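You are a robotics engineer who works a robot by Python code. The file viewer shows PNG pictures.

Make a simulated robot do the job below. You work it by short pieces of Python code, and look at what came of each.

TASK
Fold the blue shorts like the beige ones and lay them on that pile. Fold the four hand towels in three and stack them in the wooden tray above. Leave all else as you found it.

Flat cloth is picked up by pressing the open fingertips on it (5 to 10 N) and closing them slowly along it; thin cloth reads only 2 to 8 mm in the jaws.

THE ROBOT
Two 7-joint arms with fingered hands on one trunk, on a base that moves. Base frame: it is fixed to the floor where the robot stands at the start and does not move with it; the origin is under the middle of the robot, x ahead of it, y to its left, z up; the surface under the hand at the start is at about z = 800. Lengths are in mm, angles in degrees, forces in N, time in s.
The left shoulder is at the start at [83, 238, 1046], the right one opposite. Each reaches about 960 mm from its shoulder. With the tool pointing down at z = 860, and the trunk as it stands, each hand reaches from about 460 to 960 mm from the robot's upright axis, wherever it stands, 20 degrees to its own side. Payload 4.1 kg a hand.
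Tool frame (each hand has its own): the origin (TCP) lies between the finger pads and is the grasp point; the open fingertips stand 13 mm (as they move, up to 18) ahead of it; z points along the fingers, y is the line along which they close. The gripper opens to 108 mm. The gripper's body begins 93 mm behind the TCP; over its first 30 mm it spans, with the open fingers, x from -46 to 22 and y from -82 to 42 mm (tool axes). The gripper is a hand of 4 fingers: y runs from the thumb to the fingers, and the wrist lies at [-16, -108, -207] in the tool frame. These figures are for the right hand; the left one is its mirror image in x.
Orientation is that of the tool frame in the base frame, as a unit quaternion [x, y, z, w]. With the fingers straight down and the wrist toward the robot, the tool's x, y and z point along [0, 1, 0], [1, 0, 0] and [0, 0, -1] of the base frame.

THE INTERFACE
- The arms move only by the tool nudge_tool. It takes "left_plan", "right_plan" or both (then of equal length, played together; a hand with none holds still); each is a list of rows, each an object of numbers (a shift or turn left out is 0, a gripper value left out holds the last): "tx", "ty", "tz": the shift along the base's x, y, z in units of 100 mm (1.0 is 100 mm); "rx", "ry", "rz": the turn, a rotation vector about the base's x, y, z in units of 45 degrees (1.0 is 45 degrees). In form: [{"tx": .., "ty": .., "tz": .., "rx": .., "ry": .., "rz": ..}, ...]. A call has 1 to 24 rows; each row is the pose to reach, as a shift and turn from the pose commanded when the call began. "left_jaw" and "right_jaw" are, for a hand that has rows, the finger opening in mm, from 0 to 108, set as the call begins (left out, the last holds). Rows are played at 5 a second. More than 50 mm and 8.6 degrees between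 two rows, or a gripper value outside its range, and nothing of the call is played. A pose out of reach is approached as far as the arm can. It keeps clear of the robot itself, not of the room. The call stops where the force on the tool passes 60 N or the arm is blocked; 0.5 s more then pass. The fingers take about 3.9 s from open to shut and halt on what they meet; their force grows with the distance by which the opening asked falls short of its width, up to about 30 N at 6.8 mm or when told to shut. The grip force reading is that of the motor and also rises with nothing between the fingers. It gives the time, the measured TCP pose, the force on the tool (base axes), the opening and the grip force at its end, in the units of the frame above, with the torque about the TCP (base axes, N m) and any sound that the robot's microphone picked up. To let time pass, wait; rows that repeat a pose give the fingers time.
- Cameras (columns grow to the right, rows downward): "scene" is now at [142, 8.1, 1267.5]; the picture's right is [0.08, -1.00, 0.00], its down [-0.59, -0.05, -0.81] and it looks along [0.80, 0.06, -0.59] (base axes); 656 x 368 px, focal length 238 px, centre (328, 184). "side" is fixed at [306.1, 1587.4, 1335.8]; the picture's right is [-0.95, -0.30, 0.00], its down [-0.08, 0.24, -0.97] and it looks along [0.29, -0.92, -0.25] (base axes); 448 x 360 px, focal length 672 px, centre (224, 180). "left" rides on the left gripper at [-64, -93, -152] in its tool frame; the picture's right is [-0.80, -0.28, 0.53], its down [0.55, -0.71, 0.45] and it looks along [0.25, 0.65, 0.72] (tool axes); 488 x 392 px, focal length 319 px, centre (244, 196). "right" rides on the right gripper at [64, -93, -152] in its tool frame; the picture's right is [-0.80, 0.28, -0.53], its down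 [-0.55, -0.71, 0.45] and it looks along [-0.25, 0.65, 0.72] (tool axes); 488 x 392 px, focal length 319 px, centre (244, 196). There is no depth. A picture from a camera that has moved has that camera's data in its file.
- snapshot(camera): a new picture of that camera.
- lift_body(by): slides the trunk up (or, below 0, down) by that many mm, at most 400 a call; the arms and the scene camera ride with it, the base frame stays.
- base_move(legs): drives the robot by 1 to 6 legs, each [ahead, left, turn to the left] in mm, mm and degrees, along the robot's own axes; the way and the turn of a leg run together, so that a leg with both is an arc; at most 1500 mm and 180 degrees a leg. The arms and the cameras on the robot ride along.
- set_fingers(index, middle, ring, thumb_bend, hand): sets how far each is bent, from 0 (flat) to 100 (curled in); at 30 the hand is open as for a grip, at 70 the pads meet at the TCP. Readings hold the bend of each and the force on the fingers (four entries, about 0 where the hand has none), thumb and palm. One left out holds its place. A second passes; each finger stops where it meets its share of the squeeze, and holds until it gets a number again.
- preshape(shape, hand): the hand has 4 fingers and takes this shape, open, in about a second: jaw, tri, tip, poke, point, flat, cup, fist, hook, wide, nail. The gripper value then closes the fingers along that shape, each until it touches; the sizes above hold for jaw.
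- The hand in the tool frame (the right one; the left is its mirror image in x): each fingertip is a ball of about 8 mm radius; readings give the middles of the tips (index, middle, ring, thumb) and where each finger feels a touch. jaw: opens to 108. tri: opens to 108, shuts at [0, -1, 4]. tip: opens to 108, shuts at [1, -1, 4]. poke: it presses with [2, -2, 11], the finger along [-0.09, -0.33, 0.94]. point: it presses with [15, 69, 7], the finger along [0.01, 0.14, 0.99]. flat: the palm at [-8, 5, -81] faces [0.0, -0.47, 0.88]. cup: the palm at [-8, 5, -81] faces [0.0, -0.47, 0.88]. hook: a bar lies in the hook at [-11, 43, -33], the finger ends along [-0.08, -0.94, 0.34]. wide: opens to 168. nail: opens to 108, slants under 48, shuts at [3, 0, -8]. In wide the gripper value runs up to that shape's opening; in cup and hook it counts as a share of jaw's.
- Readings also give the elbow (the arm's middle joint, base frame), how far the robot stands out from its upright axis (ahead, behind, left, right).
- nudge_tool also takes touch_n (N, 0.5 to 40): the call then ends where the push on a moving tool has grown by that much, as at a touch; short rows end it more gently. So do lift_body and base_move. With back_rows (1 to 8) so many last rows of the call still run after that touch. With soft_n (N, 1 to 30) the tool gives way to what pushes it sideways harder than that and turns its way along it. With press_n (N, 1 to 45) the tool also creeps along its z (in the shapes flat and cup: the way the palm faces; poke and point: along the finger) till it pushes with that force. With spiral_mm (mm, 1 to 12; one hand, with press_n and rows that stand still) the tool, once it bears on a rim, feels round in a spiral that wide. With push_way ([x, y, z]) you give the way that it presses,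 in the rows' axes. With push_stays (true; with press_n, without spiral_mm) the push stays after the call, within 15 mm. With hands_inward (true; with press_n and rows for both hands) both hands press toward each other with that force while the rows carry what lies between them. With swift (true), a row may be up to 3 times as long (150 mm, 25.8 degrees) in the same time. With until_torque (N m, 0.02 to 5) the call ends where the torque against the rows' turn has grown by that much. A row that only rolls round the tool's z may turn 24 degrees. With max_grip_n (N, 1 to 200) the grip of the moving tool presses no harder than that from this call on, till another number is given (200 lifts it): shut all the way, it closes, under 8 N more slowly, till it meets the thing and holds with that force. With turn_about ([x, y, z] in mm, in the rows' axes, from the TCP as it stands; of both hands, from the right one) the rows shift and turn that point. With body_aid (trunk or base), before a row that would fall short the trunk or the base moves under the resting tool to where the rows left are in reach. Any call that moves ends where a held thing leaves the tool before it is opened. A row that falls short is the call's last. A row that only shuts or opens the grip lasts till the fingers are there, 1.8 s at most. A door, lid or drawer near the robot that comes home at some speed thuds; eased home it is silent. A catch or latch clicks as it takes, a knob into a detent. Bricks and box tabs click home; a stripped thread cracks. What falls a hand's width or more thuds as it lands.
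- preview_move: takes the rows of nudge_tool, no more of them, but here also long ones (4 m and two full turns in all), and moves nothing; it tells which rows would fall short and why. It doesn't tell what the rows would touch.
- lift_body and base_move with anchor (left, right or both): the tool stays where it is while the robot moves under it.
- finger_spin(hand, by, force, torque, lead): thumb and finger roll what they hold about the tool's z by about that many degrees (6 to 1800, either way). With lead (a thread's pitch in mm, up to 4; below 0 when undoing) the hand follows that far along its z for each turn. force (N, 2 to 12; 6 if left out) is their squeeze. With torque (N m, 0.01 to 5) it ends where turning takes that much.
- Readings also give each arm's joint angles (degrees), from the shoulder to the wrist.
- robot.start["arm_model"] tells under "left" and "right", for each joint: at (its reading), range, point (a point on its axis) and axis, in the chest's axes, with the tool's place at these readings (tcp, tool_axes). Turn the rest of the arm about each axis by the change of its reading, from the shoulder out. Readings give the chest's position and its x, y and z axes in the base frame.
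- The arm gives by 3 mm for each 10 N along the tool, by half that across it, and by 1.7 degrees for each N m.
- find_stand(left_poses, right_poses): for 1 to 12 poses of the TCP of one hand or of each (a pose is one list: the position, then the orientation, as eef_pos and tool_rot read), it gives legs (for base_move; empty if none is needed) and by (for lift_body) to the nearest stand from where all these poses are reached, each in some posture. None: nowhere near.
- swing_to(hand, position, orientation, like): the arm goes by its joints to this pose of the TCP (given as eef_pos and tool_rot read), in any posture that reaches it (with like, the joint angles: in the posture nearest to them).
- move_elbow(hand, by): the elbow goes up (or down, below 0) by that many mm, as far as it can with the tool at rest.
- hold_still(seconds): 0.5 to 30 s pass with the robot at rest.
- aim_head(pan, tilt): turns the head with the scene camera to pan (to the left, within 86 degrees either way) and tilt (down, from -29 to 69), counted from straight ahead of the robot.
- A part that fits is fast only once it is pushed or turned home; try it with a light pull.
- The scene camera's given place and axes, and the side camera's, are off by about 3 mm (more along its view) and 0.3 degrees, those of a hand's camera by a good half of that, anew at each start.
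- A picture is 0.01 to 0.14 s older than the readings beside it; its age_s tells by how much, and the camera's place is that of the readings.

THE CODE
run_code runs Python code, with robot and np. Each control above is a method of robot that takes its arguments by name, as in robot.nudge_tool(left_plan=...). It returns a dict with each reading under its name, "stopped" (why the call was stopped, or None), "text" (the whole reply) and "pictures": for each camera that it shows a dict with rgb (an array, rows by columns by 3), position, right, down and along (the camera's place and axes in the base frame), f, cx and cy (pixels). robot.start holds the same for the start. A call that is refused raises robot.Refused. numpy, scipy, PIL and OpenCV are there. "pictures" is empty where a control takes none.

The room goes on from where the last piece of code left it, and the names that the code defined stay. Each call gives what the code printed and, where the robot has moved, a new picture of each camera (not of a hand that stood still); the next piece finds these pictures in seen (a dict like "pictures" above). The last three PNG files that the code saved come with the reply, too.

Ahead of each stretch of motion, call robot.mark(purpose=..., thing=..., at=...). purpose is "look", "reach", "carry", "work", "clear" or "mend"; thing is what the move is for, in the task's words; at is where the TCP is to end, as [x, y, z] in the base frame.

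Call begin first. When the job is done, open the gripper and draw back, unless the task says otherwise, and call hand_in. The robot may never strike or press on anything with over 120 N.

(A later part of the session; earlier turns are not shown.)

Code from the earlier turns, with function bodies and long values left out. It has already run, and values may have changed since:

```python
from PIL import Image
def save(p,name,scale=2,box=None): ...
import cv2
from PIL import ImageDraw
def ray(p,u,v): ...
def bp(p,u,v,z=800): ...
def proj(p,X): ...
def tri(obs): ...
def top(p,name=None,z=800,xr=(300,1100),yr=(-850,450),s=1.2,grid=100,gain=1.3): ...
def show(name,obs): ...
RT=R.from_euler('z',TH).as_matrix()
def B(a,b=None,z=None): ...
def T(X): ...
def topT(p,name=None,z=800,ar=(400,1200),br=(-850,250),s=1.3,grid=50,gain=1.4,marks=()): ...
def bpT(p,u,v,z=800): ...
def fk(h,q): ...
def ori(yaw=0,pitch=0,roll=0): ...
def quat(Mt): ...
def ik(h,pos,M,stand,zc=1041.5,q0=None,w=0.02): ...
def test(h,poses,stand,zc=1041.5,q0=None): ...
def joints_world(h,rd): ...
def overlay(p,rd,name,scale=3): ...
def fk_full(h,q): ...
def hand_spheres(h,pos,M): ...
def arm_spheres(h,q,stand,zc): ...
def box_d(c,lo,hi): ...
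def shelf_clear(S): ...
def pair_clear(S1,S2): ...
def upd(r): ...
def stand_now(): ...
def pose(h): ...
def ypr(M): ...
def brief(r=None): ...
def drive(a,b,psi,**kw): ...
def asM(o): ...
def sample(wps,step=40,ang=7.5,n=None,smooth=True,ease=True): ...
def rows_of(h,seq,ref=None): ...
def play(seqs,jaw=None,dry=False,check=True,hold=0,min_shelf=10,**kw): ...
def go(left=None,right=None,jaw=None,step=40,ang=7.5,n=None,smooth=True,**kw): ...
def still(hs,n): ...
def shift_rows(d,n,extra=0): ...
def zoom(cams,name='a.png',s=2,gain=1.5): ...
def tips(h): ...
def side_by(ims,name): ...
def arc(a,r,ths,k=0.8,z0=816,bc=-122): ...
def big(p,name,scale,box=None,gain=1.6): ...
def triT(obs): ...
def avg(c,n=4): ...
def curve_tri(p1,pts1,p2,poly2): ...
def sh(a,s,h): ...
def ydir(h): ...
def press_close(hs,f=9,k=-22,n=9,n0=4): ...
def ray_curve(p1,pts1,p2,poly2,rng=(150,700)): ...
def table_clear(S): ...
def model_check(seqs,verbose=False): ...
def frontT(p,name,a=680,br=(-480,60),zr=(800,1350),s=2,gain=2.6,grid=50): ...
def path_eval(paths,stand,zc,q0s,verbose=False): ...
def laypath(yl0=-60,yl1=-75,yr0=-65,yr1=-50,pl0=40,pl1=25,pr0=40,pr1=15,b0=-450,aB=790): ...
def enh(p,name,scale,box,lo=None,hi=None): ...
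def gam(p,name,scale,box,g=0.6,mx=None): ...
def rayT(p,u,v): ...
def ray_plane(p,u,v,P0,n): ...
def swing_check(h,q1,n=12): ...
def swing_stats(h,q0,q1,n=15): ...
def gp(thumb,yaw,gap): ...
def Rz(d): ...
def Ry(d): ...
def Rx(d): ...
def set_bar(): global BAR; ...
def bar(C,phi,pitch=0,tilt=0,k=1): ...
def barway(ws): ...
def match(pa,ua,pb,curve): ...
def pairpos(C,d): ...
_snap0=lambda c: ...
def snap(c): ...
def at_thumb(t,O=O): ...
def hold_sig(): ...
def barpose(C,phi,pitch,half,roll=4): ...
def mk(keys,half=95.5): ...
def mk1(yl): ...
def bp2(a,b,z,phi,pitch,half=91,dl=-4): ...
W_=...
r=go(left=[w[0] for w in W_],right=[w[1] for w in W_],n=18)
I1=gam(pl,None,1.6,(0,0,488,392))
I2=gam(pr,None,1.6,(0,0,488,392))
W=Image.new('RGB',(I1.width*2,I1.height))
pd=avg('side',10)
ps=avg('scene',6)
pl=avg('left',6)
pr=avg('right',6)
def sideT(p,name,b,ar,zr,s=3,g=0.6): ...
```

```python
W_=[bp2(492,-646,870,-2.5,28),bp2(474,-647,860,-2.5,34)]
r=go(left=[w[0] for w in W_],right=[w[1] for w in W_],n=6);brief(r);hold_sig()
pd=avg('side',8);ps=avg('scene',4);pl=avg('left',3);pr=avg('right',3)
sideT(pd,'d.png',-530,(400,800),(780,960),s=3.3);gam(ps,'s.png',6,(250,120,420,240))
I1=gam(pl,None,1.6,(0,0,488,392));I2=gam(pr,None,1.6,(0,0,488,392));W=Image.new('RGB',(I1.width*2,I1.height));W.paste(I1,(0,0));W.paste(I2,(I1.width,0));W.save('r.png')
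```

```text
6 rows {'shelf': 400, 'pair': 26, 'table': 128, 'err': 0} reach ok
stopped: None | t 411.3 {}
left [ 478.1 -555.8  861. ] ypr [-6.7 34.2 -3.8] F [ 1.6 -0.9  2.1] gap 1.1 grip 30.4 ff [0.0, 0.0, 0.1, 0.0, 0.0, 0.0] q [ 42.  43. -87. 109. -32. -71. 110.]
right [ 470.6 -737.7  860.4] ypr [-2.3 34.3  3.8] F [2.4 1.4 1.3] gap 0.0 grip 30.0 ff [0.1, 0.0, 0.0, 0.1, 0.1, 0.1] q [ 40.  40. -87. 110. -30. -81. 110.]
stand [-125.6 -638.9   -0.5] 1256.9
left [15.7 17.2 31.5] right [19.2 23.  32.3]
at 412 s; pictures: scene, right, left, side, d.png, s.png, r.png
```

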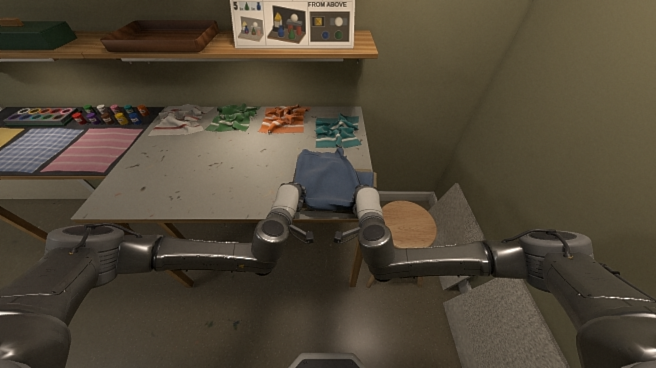

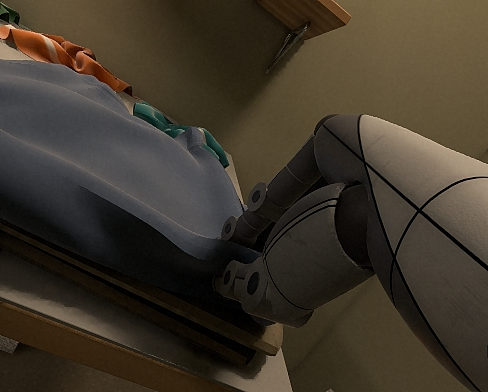

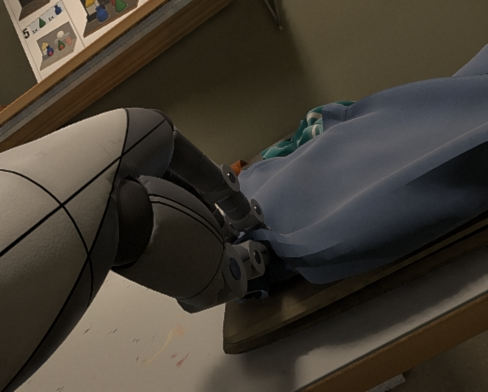

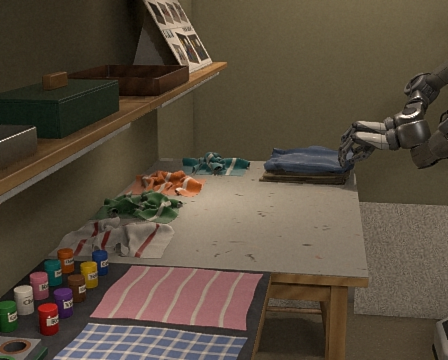

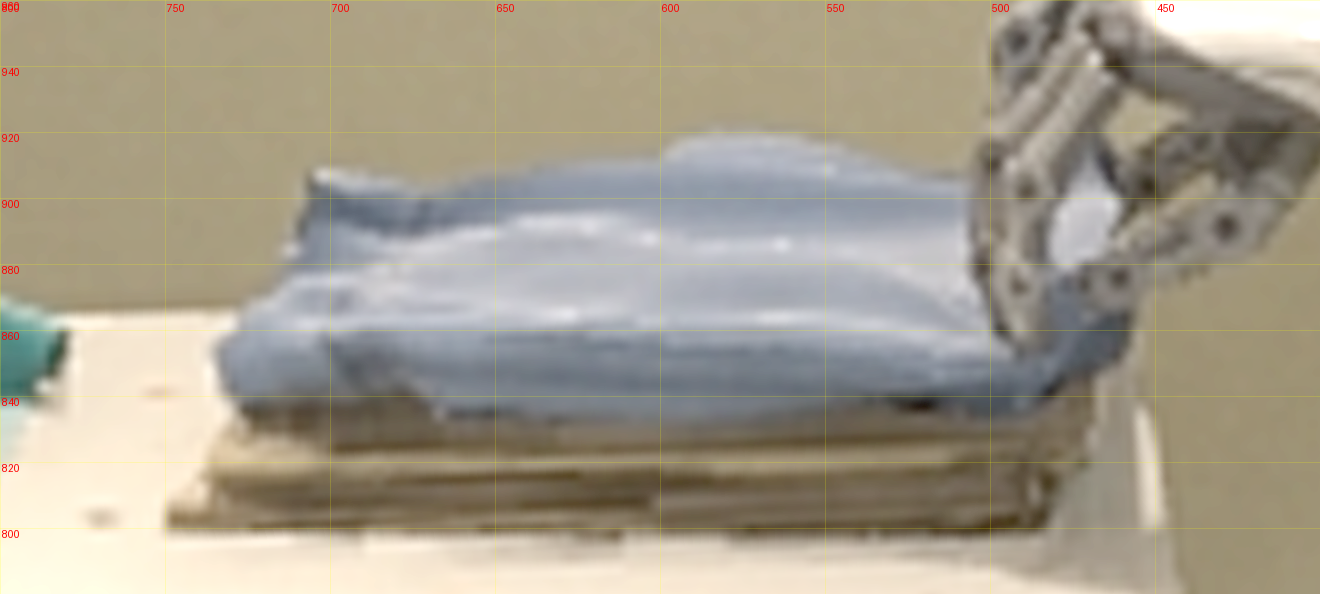

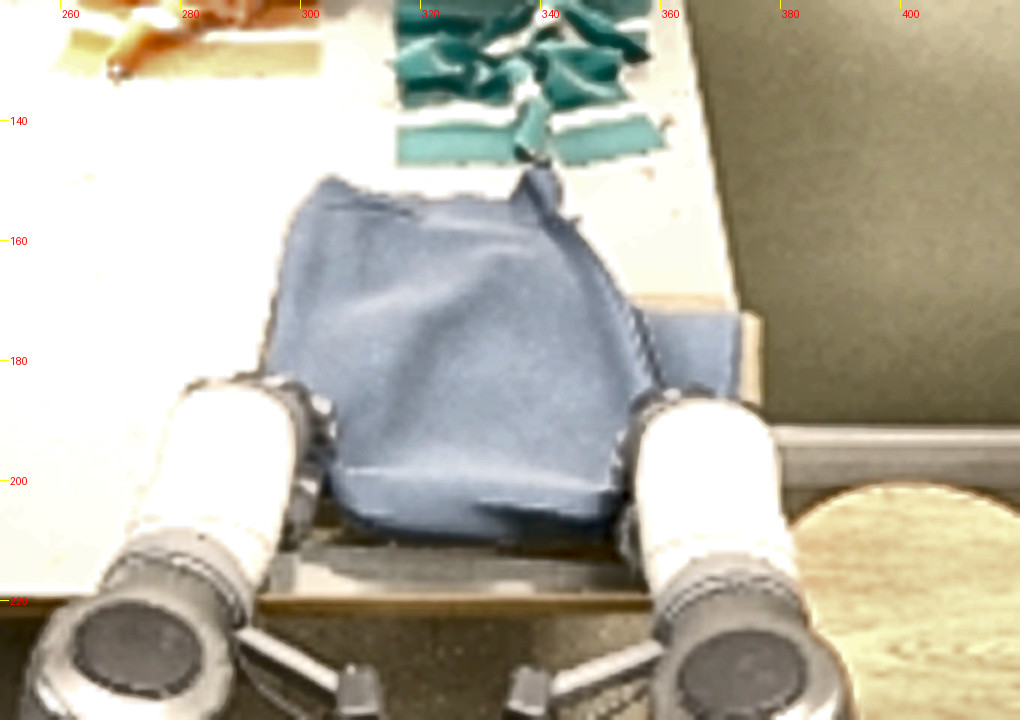

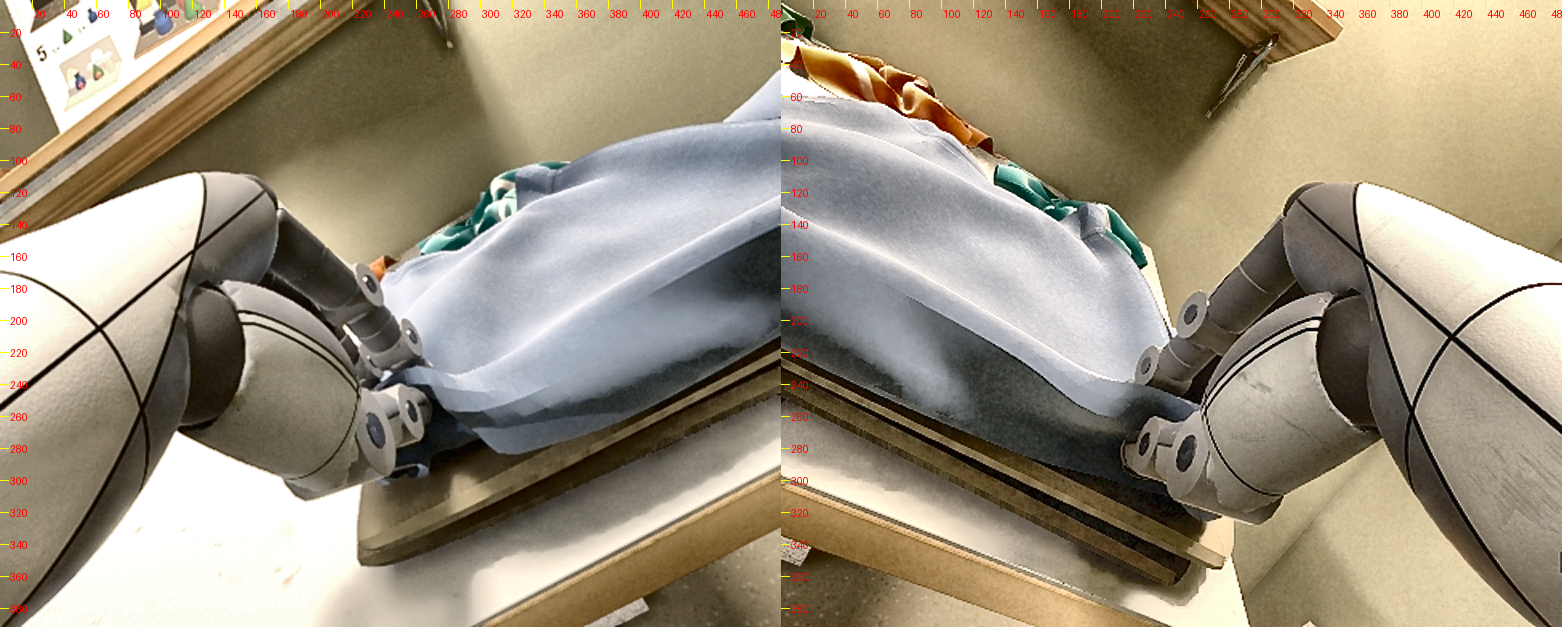

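```python
def px(p,X): return proj(p,np.array([B(*X)]))[0]
for X in [(600,-530,912),(590,-530,918),(578,-530,920),(550,-530,915),(530,-530,909)]:
    u=px(pd,X);print(X,np.round(u,1),match(pd,u,pl,[(430,90),(450,73),(488,42),(560,10)]))
ps=avg('scene',10);gam(ps,'s.png',14,(335,150,395,215));gam(pl,'l.png',8,(380,20,488,130))
print(bpT(ps,373.5,172,830),bpT(ps,373.5,172,845),bpT(ps,373.5,172,860))
```

```text
(600, -530, 912) [307.7 147.9] (np.float64(0.1), array([ 606.8, -783.9,  859.4]), array([464. ,  61.6]))
(590, -530, 918) [311.  146.1] (np.float64(0.1), array([ 595.7, -792.4,  864.5]), array([480. ,  48.5]))
(578, -530, 920) [315.  145.6] (np.float64(0.1), array([ 582.1, -784.8,  868.3]), array([482. ,  46.9]))
(550, -530, 915) [324.1 147.4] (np.float64(0.1), array([ 550.5, -735.9,  872.6]), array([448.9,  73.9]))
(530, -530, 909) [330.6 149.5] (np.float64(3.1906112267087634), array([ 529. , -708.4,  873.9]), array([430.,  90.]))
[ 633.2 -814.1  830. ] [ 618.4 -809.9  845. ] [ 603.6 -805.8  860. ]
at 412 s; pictures: s.png, l.png
```

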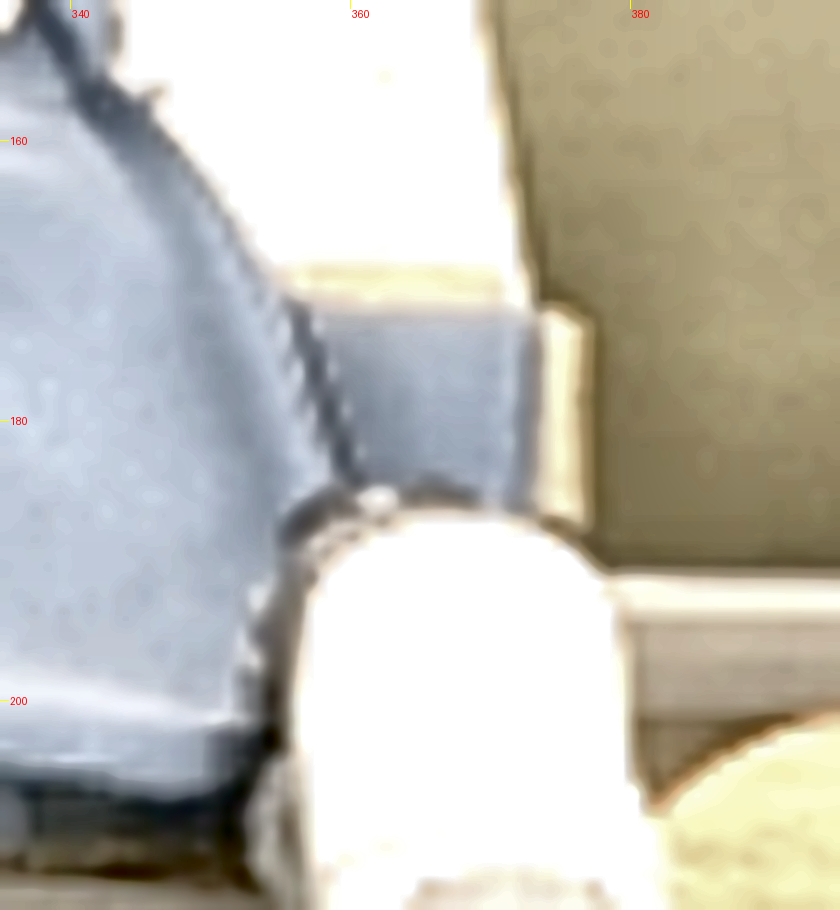

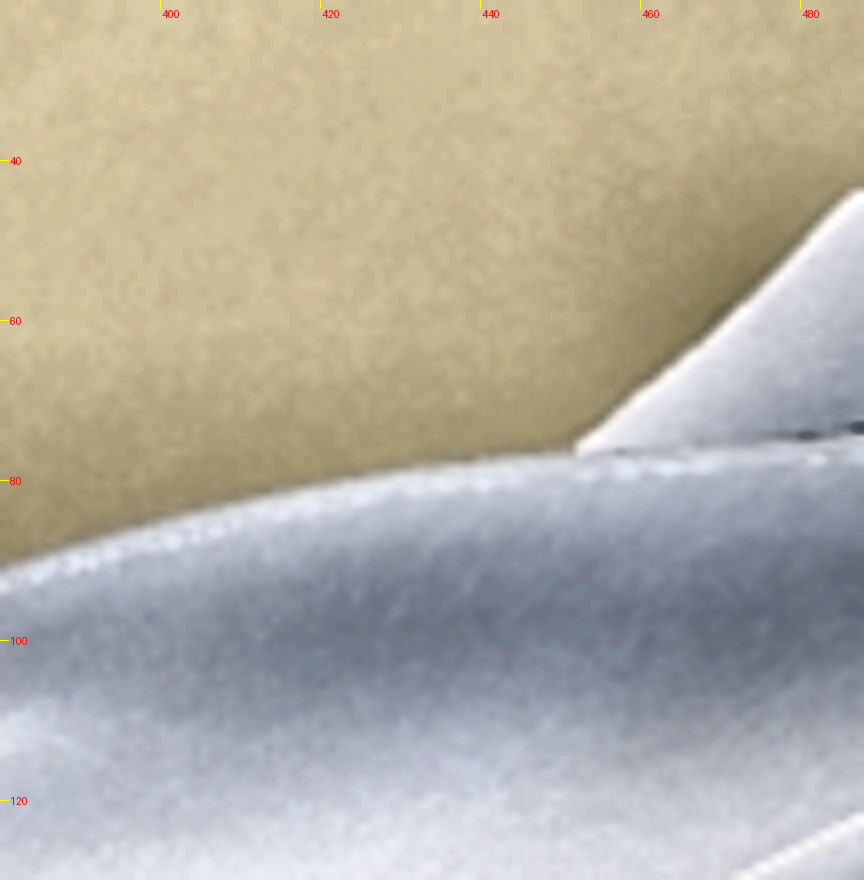

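```python
robot.mark(purpose='mend',thing='blue shorts (lay the legs flat on the pile)',at=B(482,-556,860).tolist())
W_=[bp2(515,-646,905,-2.5,20),bp2(590,-647,990,-2.5,8),bp2(680,-648,1075,-2.5,4),bp2(735,-649,1098,-2.5,6),bp2(764,-650,1092,-2.5,8)]
r=go(left=[w[0] for w in W_],right=[w[1] for w in W_],n=20);brief(r);hold_sig()
pd=avg('side',3);ps=avg('scene',3)
sideT(pd,'d.png',-600,(600,900),(780,1130),s=3);gam(ps,'s.png',5,(250,60,420,230))
```

```text
20 rows {'shelf': 81, 'pair': 28, 'table': 146, 'err': 0} reach ok
stopped: None | t 417.2 {}
left [ 767.8 -560.2 1091.2] ypr [-6.4  7.8 -4.1] F [ 0.7 -0.4 -2.1] gap 1.1 grip 30.5 ff [0.0, 0.1, 0.1, 0.0, 0.0, 0.0] q [ 85.  33. -78.  64.  59. -51.  56.]
right [ 759.8 -741.3 1092. ] ypr [-2.7  7.9  4. ] F [ 0.4  1.5 -1.7] gap 0.0 grip 30.2 ff [0.0, 0.0, 0.0, 0.0, 0.0, 0.0] q [ 80.  32. -68.  67.  48. -62.  63.]
stand [-125.6 -638.9   -0.5] 1257.3
left [15.5 17.  30. ] right [20.3 24.4 32.7]
at 419 s; pictures: scene, right, left, side, d.png, s.png
```

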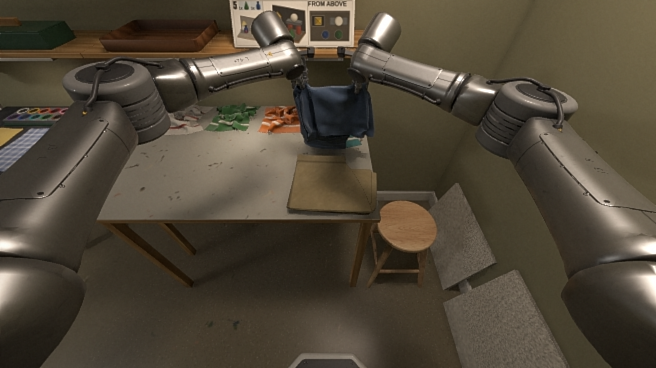

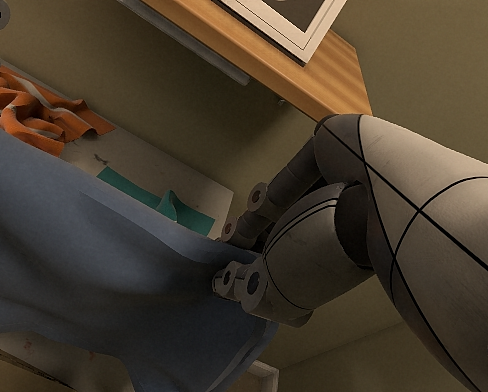

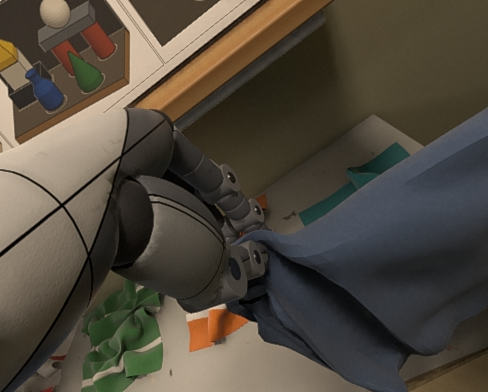

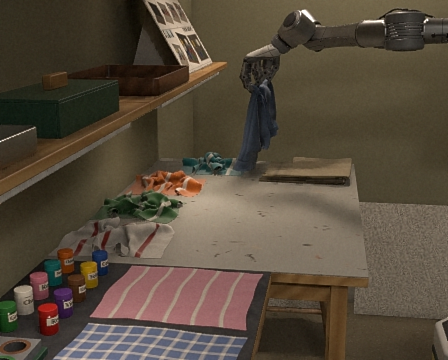

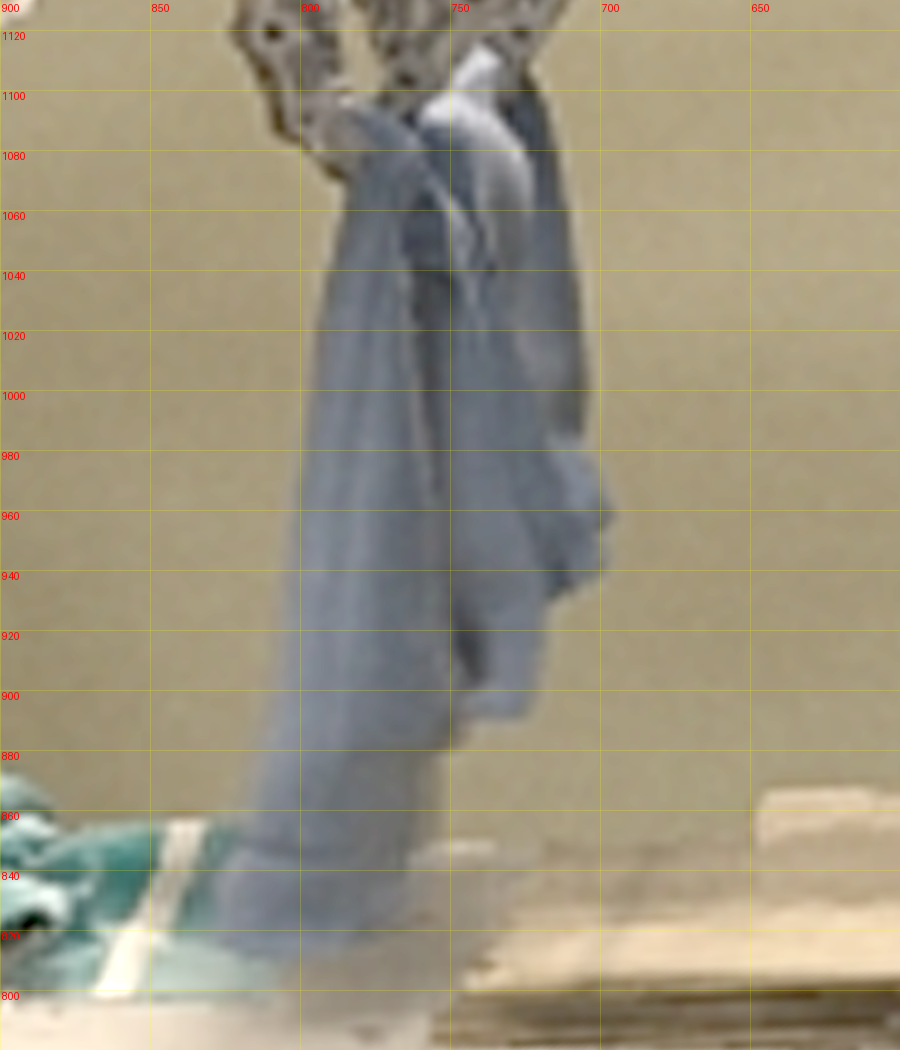

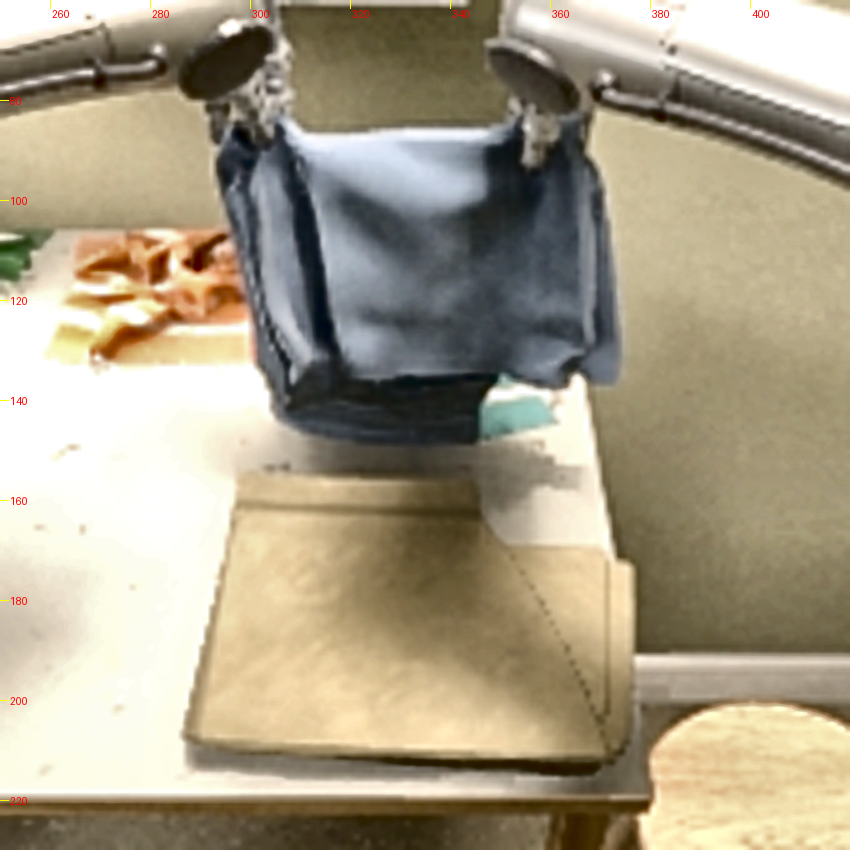

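```python
W_=[bp2(756,-649,1066,-2.5,8),bp2(743,-649,1030,-2.5,8),bp2(724,-649,1008,-2.5,8),bp2(680,-648,999,-2.5,10),bp2(620,-648,976,-2.5,14),bp2(560,-647,936,-2.5,20),bp2(515,-647,896,-2.5,27),bp2(482,-647,863,-2.5,34)]
r=go(left=[w[0] for w in W_[:4]],right=[w[1] for w in W_[:4]],n=12);
pd1=snap('side');ps1=snap('scene')
r=go(left=[w[0] for w in W_[4:]],right=[w[1] for w in W_[4:]],n=14);brief(r);hold_sig()
pd=avg('side',6);ps=avg('scene',4)
I1=sideT(pd1,None,-600,(600,850),(780,1030),s=2.4);I2=gam(ps1,None,4,(260,70,410,220));W=Image.new('RGB',(I1.width+I2.width,600));W.paste(I1,(0,0));W.paste(I2,(I1.width,0));W.save('m.png')
sideT(pd,'d.png',-530,(400,800),(780,960),s=3.3);gam(ps,'s.png',6,(250,120,420,240))
```

```text
12 rows {'shelf': 86, 'pair': 31, 'table': 284, 'err': 0} reach ok
14 rows {'shelf': 205, 'pair': 26, 'table': 126, 'err': 0} reach ok
stopped: None | t 426.2 {}
left [ 485.3 -556.2  863.8] ypr [-6.6 34.2 -3.9] F [ 2.4 -1.2  2.2] gap 0.8 grip 29.8 ff [0.0, 0.1, 0.1, 0.0, 0.0, 0.1] q [ 41.  43. -85. 108. -32. -69. 108.]
right [ 478.6 -738.2  863.5] ypr [-2.5 34.3  4. ] F [ 0.6  1.7 -0.4] gap 0.0 grip 29.9 ff [0.0, 0.1, 0.0, 0.0, 0.0, 0.0] q [ 39.  40. -84. 109. -30. -79. 108.]
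stand [-125.6 -638.9   -0.5] 1257.2
left [14.7 16.9 31.2] right [19.8 23.2 32.5]
at 431 s; pictures: scene, right, left, side, m.png, d.png, s.png
```

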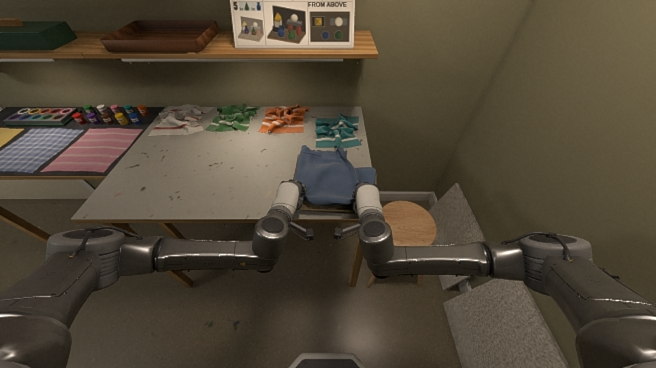

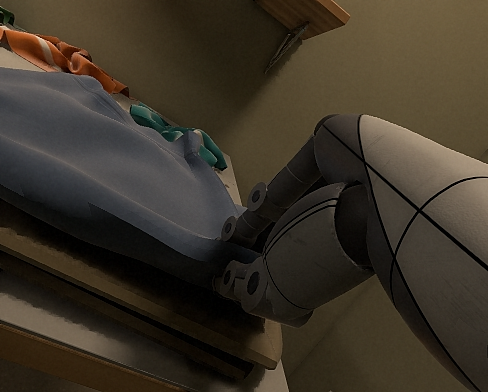

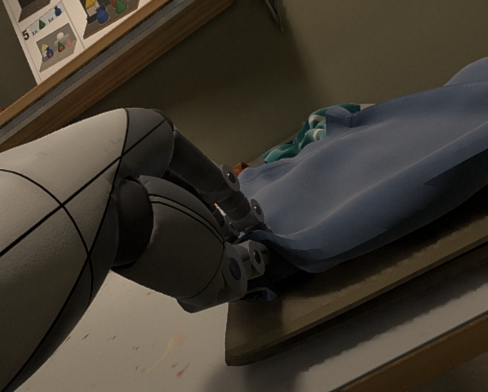

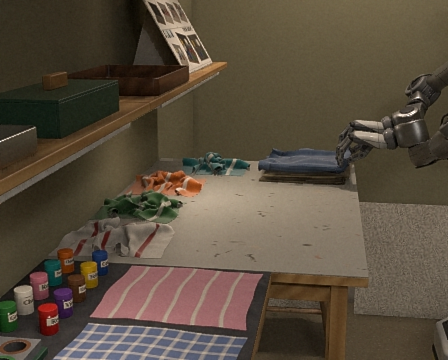

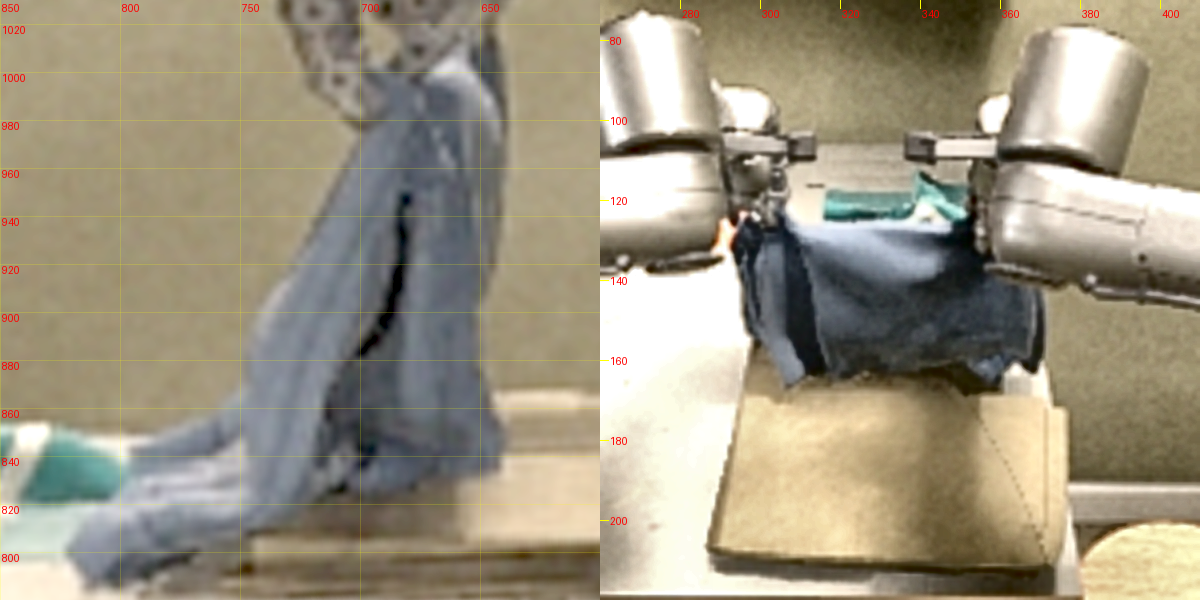

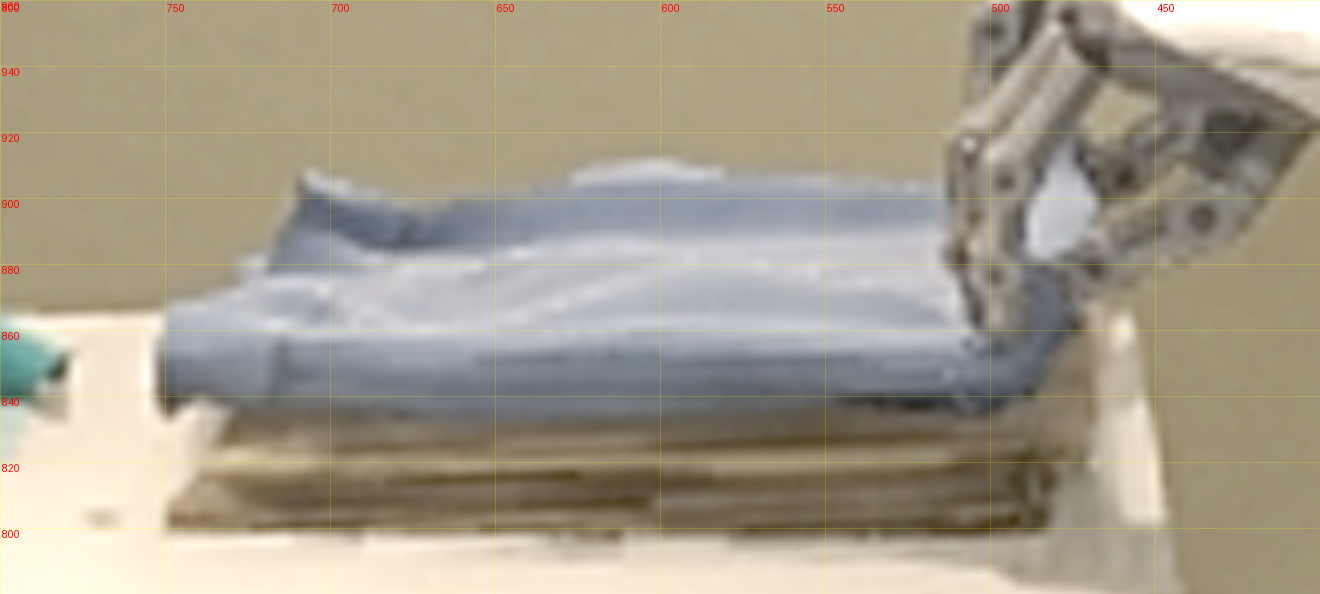

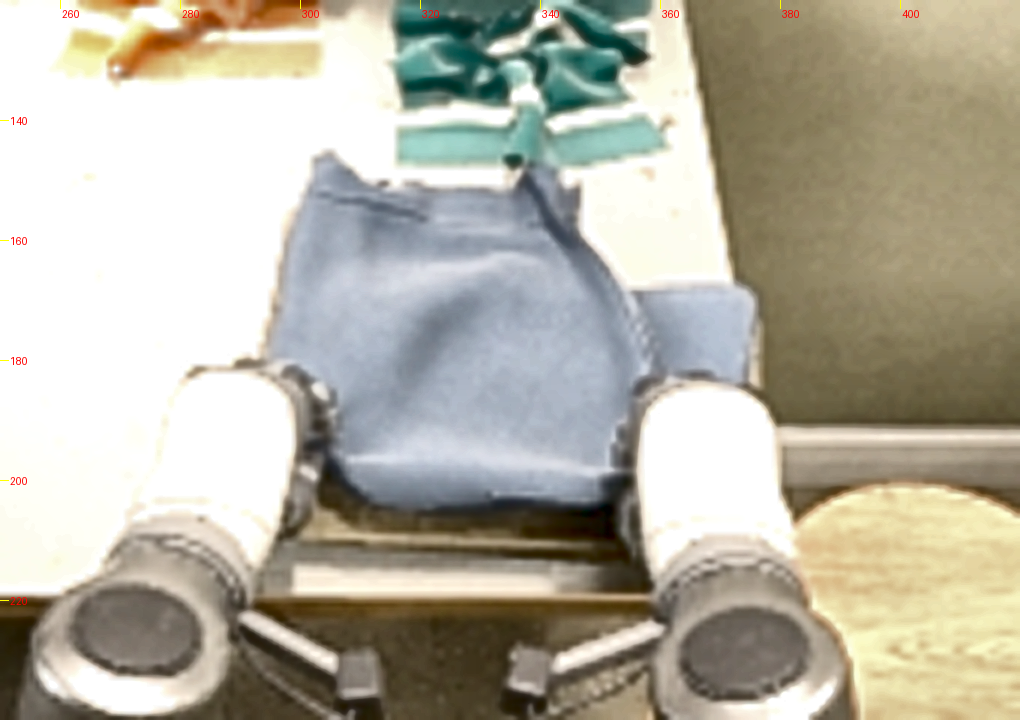

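```python
w=bp2(473,-647,857,-2.5,40)
r=go(left=[w[0]],right=[w[1]],n=3);brief(r)
robot.mark(purpose='clear',thing='blue shorts',at=B(420,-540,930).tolist())
w=bp2(470,-647,860,-2.5,40)
r=go(left=[w[0]],right=[w[1]],n=7,jaw=44,check=False)
W_=[bp2(445,-647,868,-2.5,38,half=93),bp2(420,-647,890,-2.5,30,half=110),bp2(425,-647,960,-2.5,15,half=150)]
r=go(left=[w[0] for w in W_],right=[w[1] for w in W_],n=10);brief(r)
pd=avg('side',6);ps=avg('scene',6);pl=avg('left',3);pr=avg('right',3)
sideT(pd,'d.png',-530,(400,800),(780,960),s=3.3);gam(ps,'s.png',7,(270,125,400,230))
I1=gam(pl,None,1.6,(0,0,488,392));I2=gam(pr,None,1.6,(0,0,488,392));W=Image.new('RGB',(I1.width*2,I1.height));W.paste(I1,(0,0));W.paste(I2,(I1.width,0));W.save('r.png')
```

```text
3 rows {'shelf': 449, 'pair': 24, 'table': 120, 'err': 0} reach ok
stopped: None | t 437.6 {}
left [ 477.  -555.6  857.2] ypr [-6.5 40.2 -3.9] F [ 2.9 -0.3  3.9] gap 0.8 grip 29.9 ff [0.0, 0.0, 0.0, 0.0, 0.0, 0.0] q [ 38.  41. -85. 105. -42. -70. 112.]
right [ 468.5 -737.5  856.9] ypr [-2.4 39.9  4.1] F [3.3 0.6 2.3] gap 0.0 grip 30.1 ff [0.0, 0.0, 0.0, 0.0, 0.0, 0.0] q [ 37.  39. -86. 106. -39. -80. 112.]
stand [-125.6 -638.9   -0.5] 1257.3
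10 rows {'shelf': 434, 'pair': 29, 'table': 148, 'err': 0} reach ok
stopped: None | t 443.2 {}
left [ 431.4 -497.5  960.8] ypr [-6.3 14.5 -4.4] F [ 0.1 -0.6 -1.2] gap 43.9 grip 0.0 ff [0.1, 0.0, 0.0, 0.1, 0.0, 0.0] q [ 50.  60. -79. 136.   5. -75.  96.]
right [ 419.2 -797.5  961.1] ypr [-2.6 15.2  3.8] F [-0.9  0.9  0.6] gap 44.9 grip 0.0 ff [0.0, 0.0, 0.0, 0.1, 0.0, 0.0] q [ 44.  56. -74. 137.   3. -87.  96.]
stand [-125.6 -638.9   -0.5] 1256.2
at 443 s; pictures: scene, right, left, side, d.png, s.png, r.png
```

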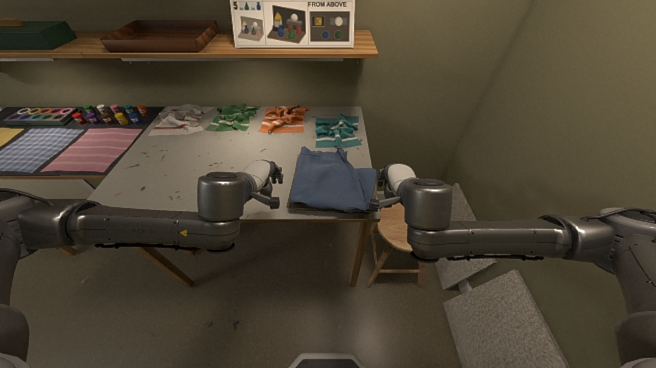

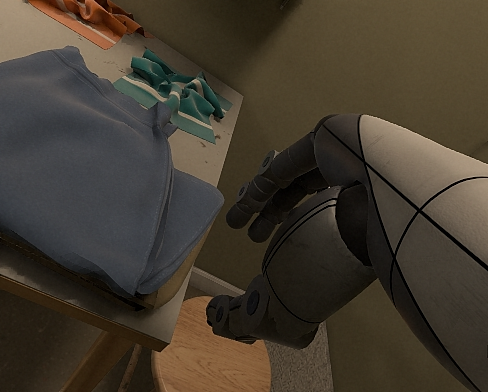

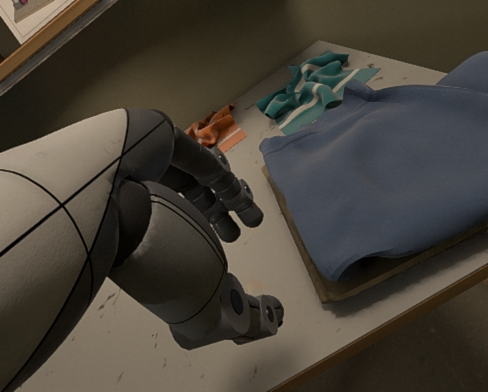

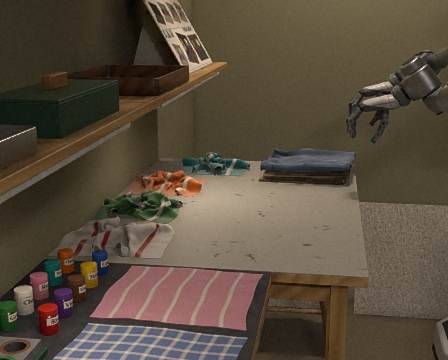

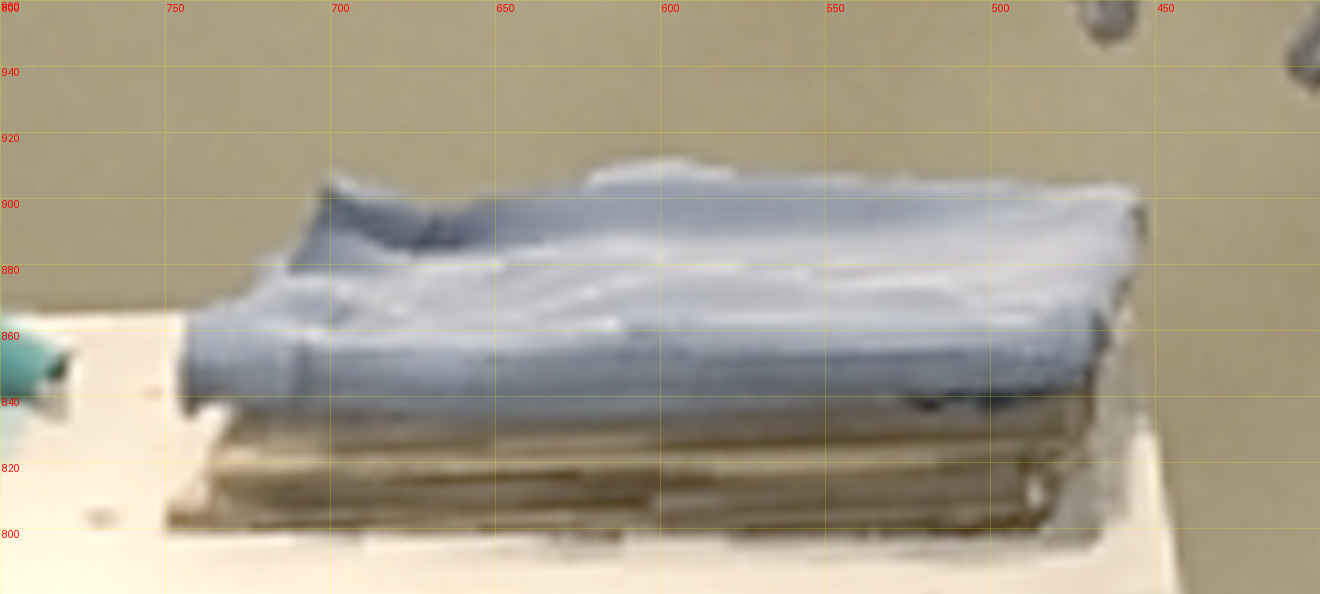

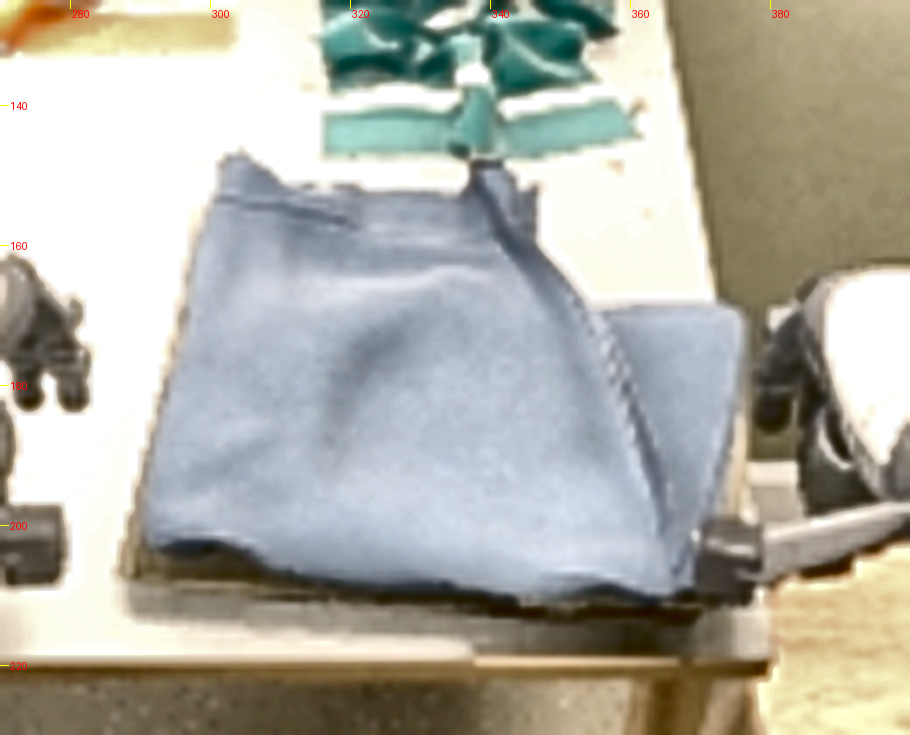

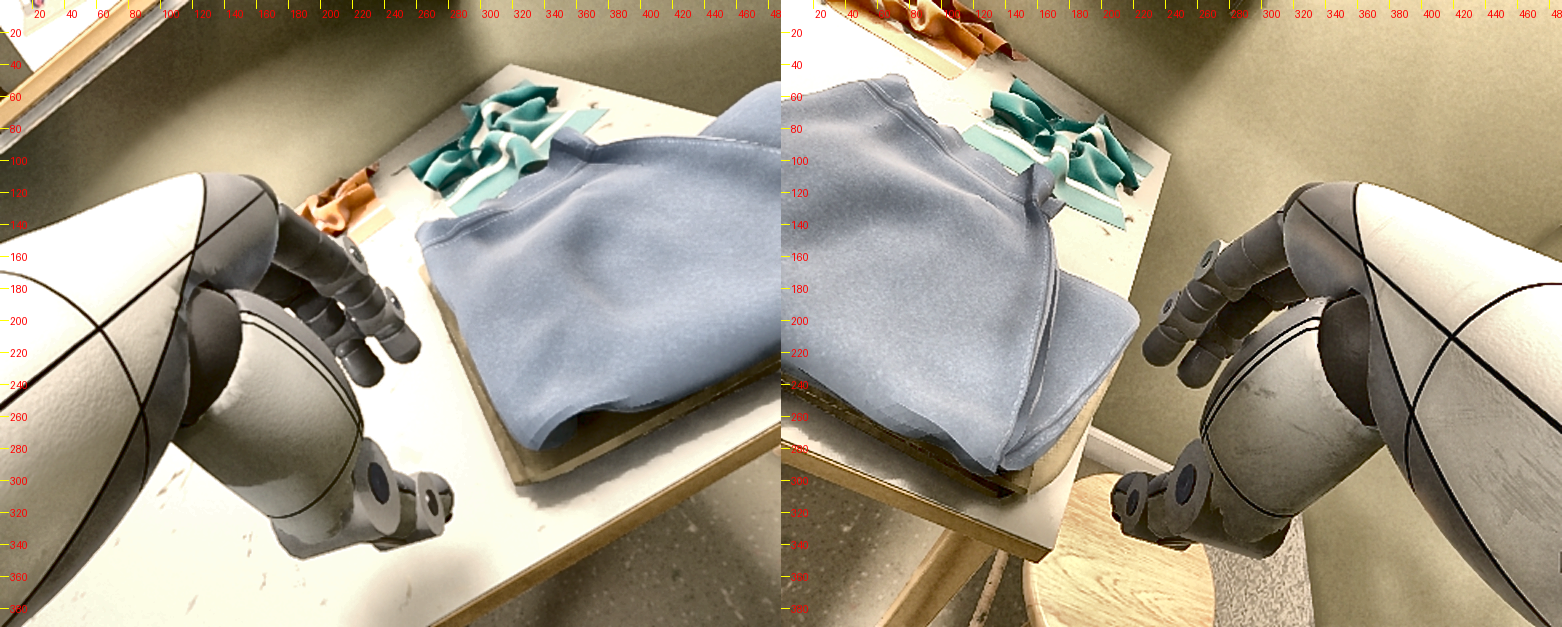

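```python
pr=avg('right',12);ps=avg('scene',10)
gam(pr,'r.png',6,(110,90,250,320),g=0.9)
topT(ps,'t1.png',z=855,ar=(420,800),br=(-860,-470),s=2.6,gain=2.0)
print(triT([(pr,221,194),(ps,375,169)]),triT([(pr,225,202),(ps,376,171)]))
```

```text
(array([ 639.6, -817.6,  838.7]), [array([1.2, 0.5]), array([-0.5,  0. ])]) (array([ 632.3, -824. ,  835.4]), [array([-0.9, -0.5]), array([0.4, 0. ])])
at 443 s; pictures: r.png, t1.png
```

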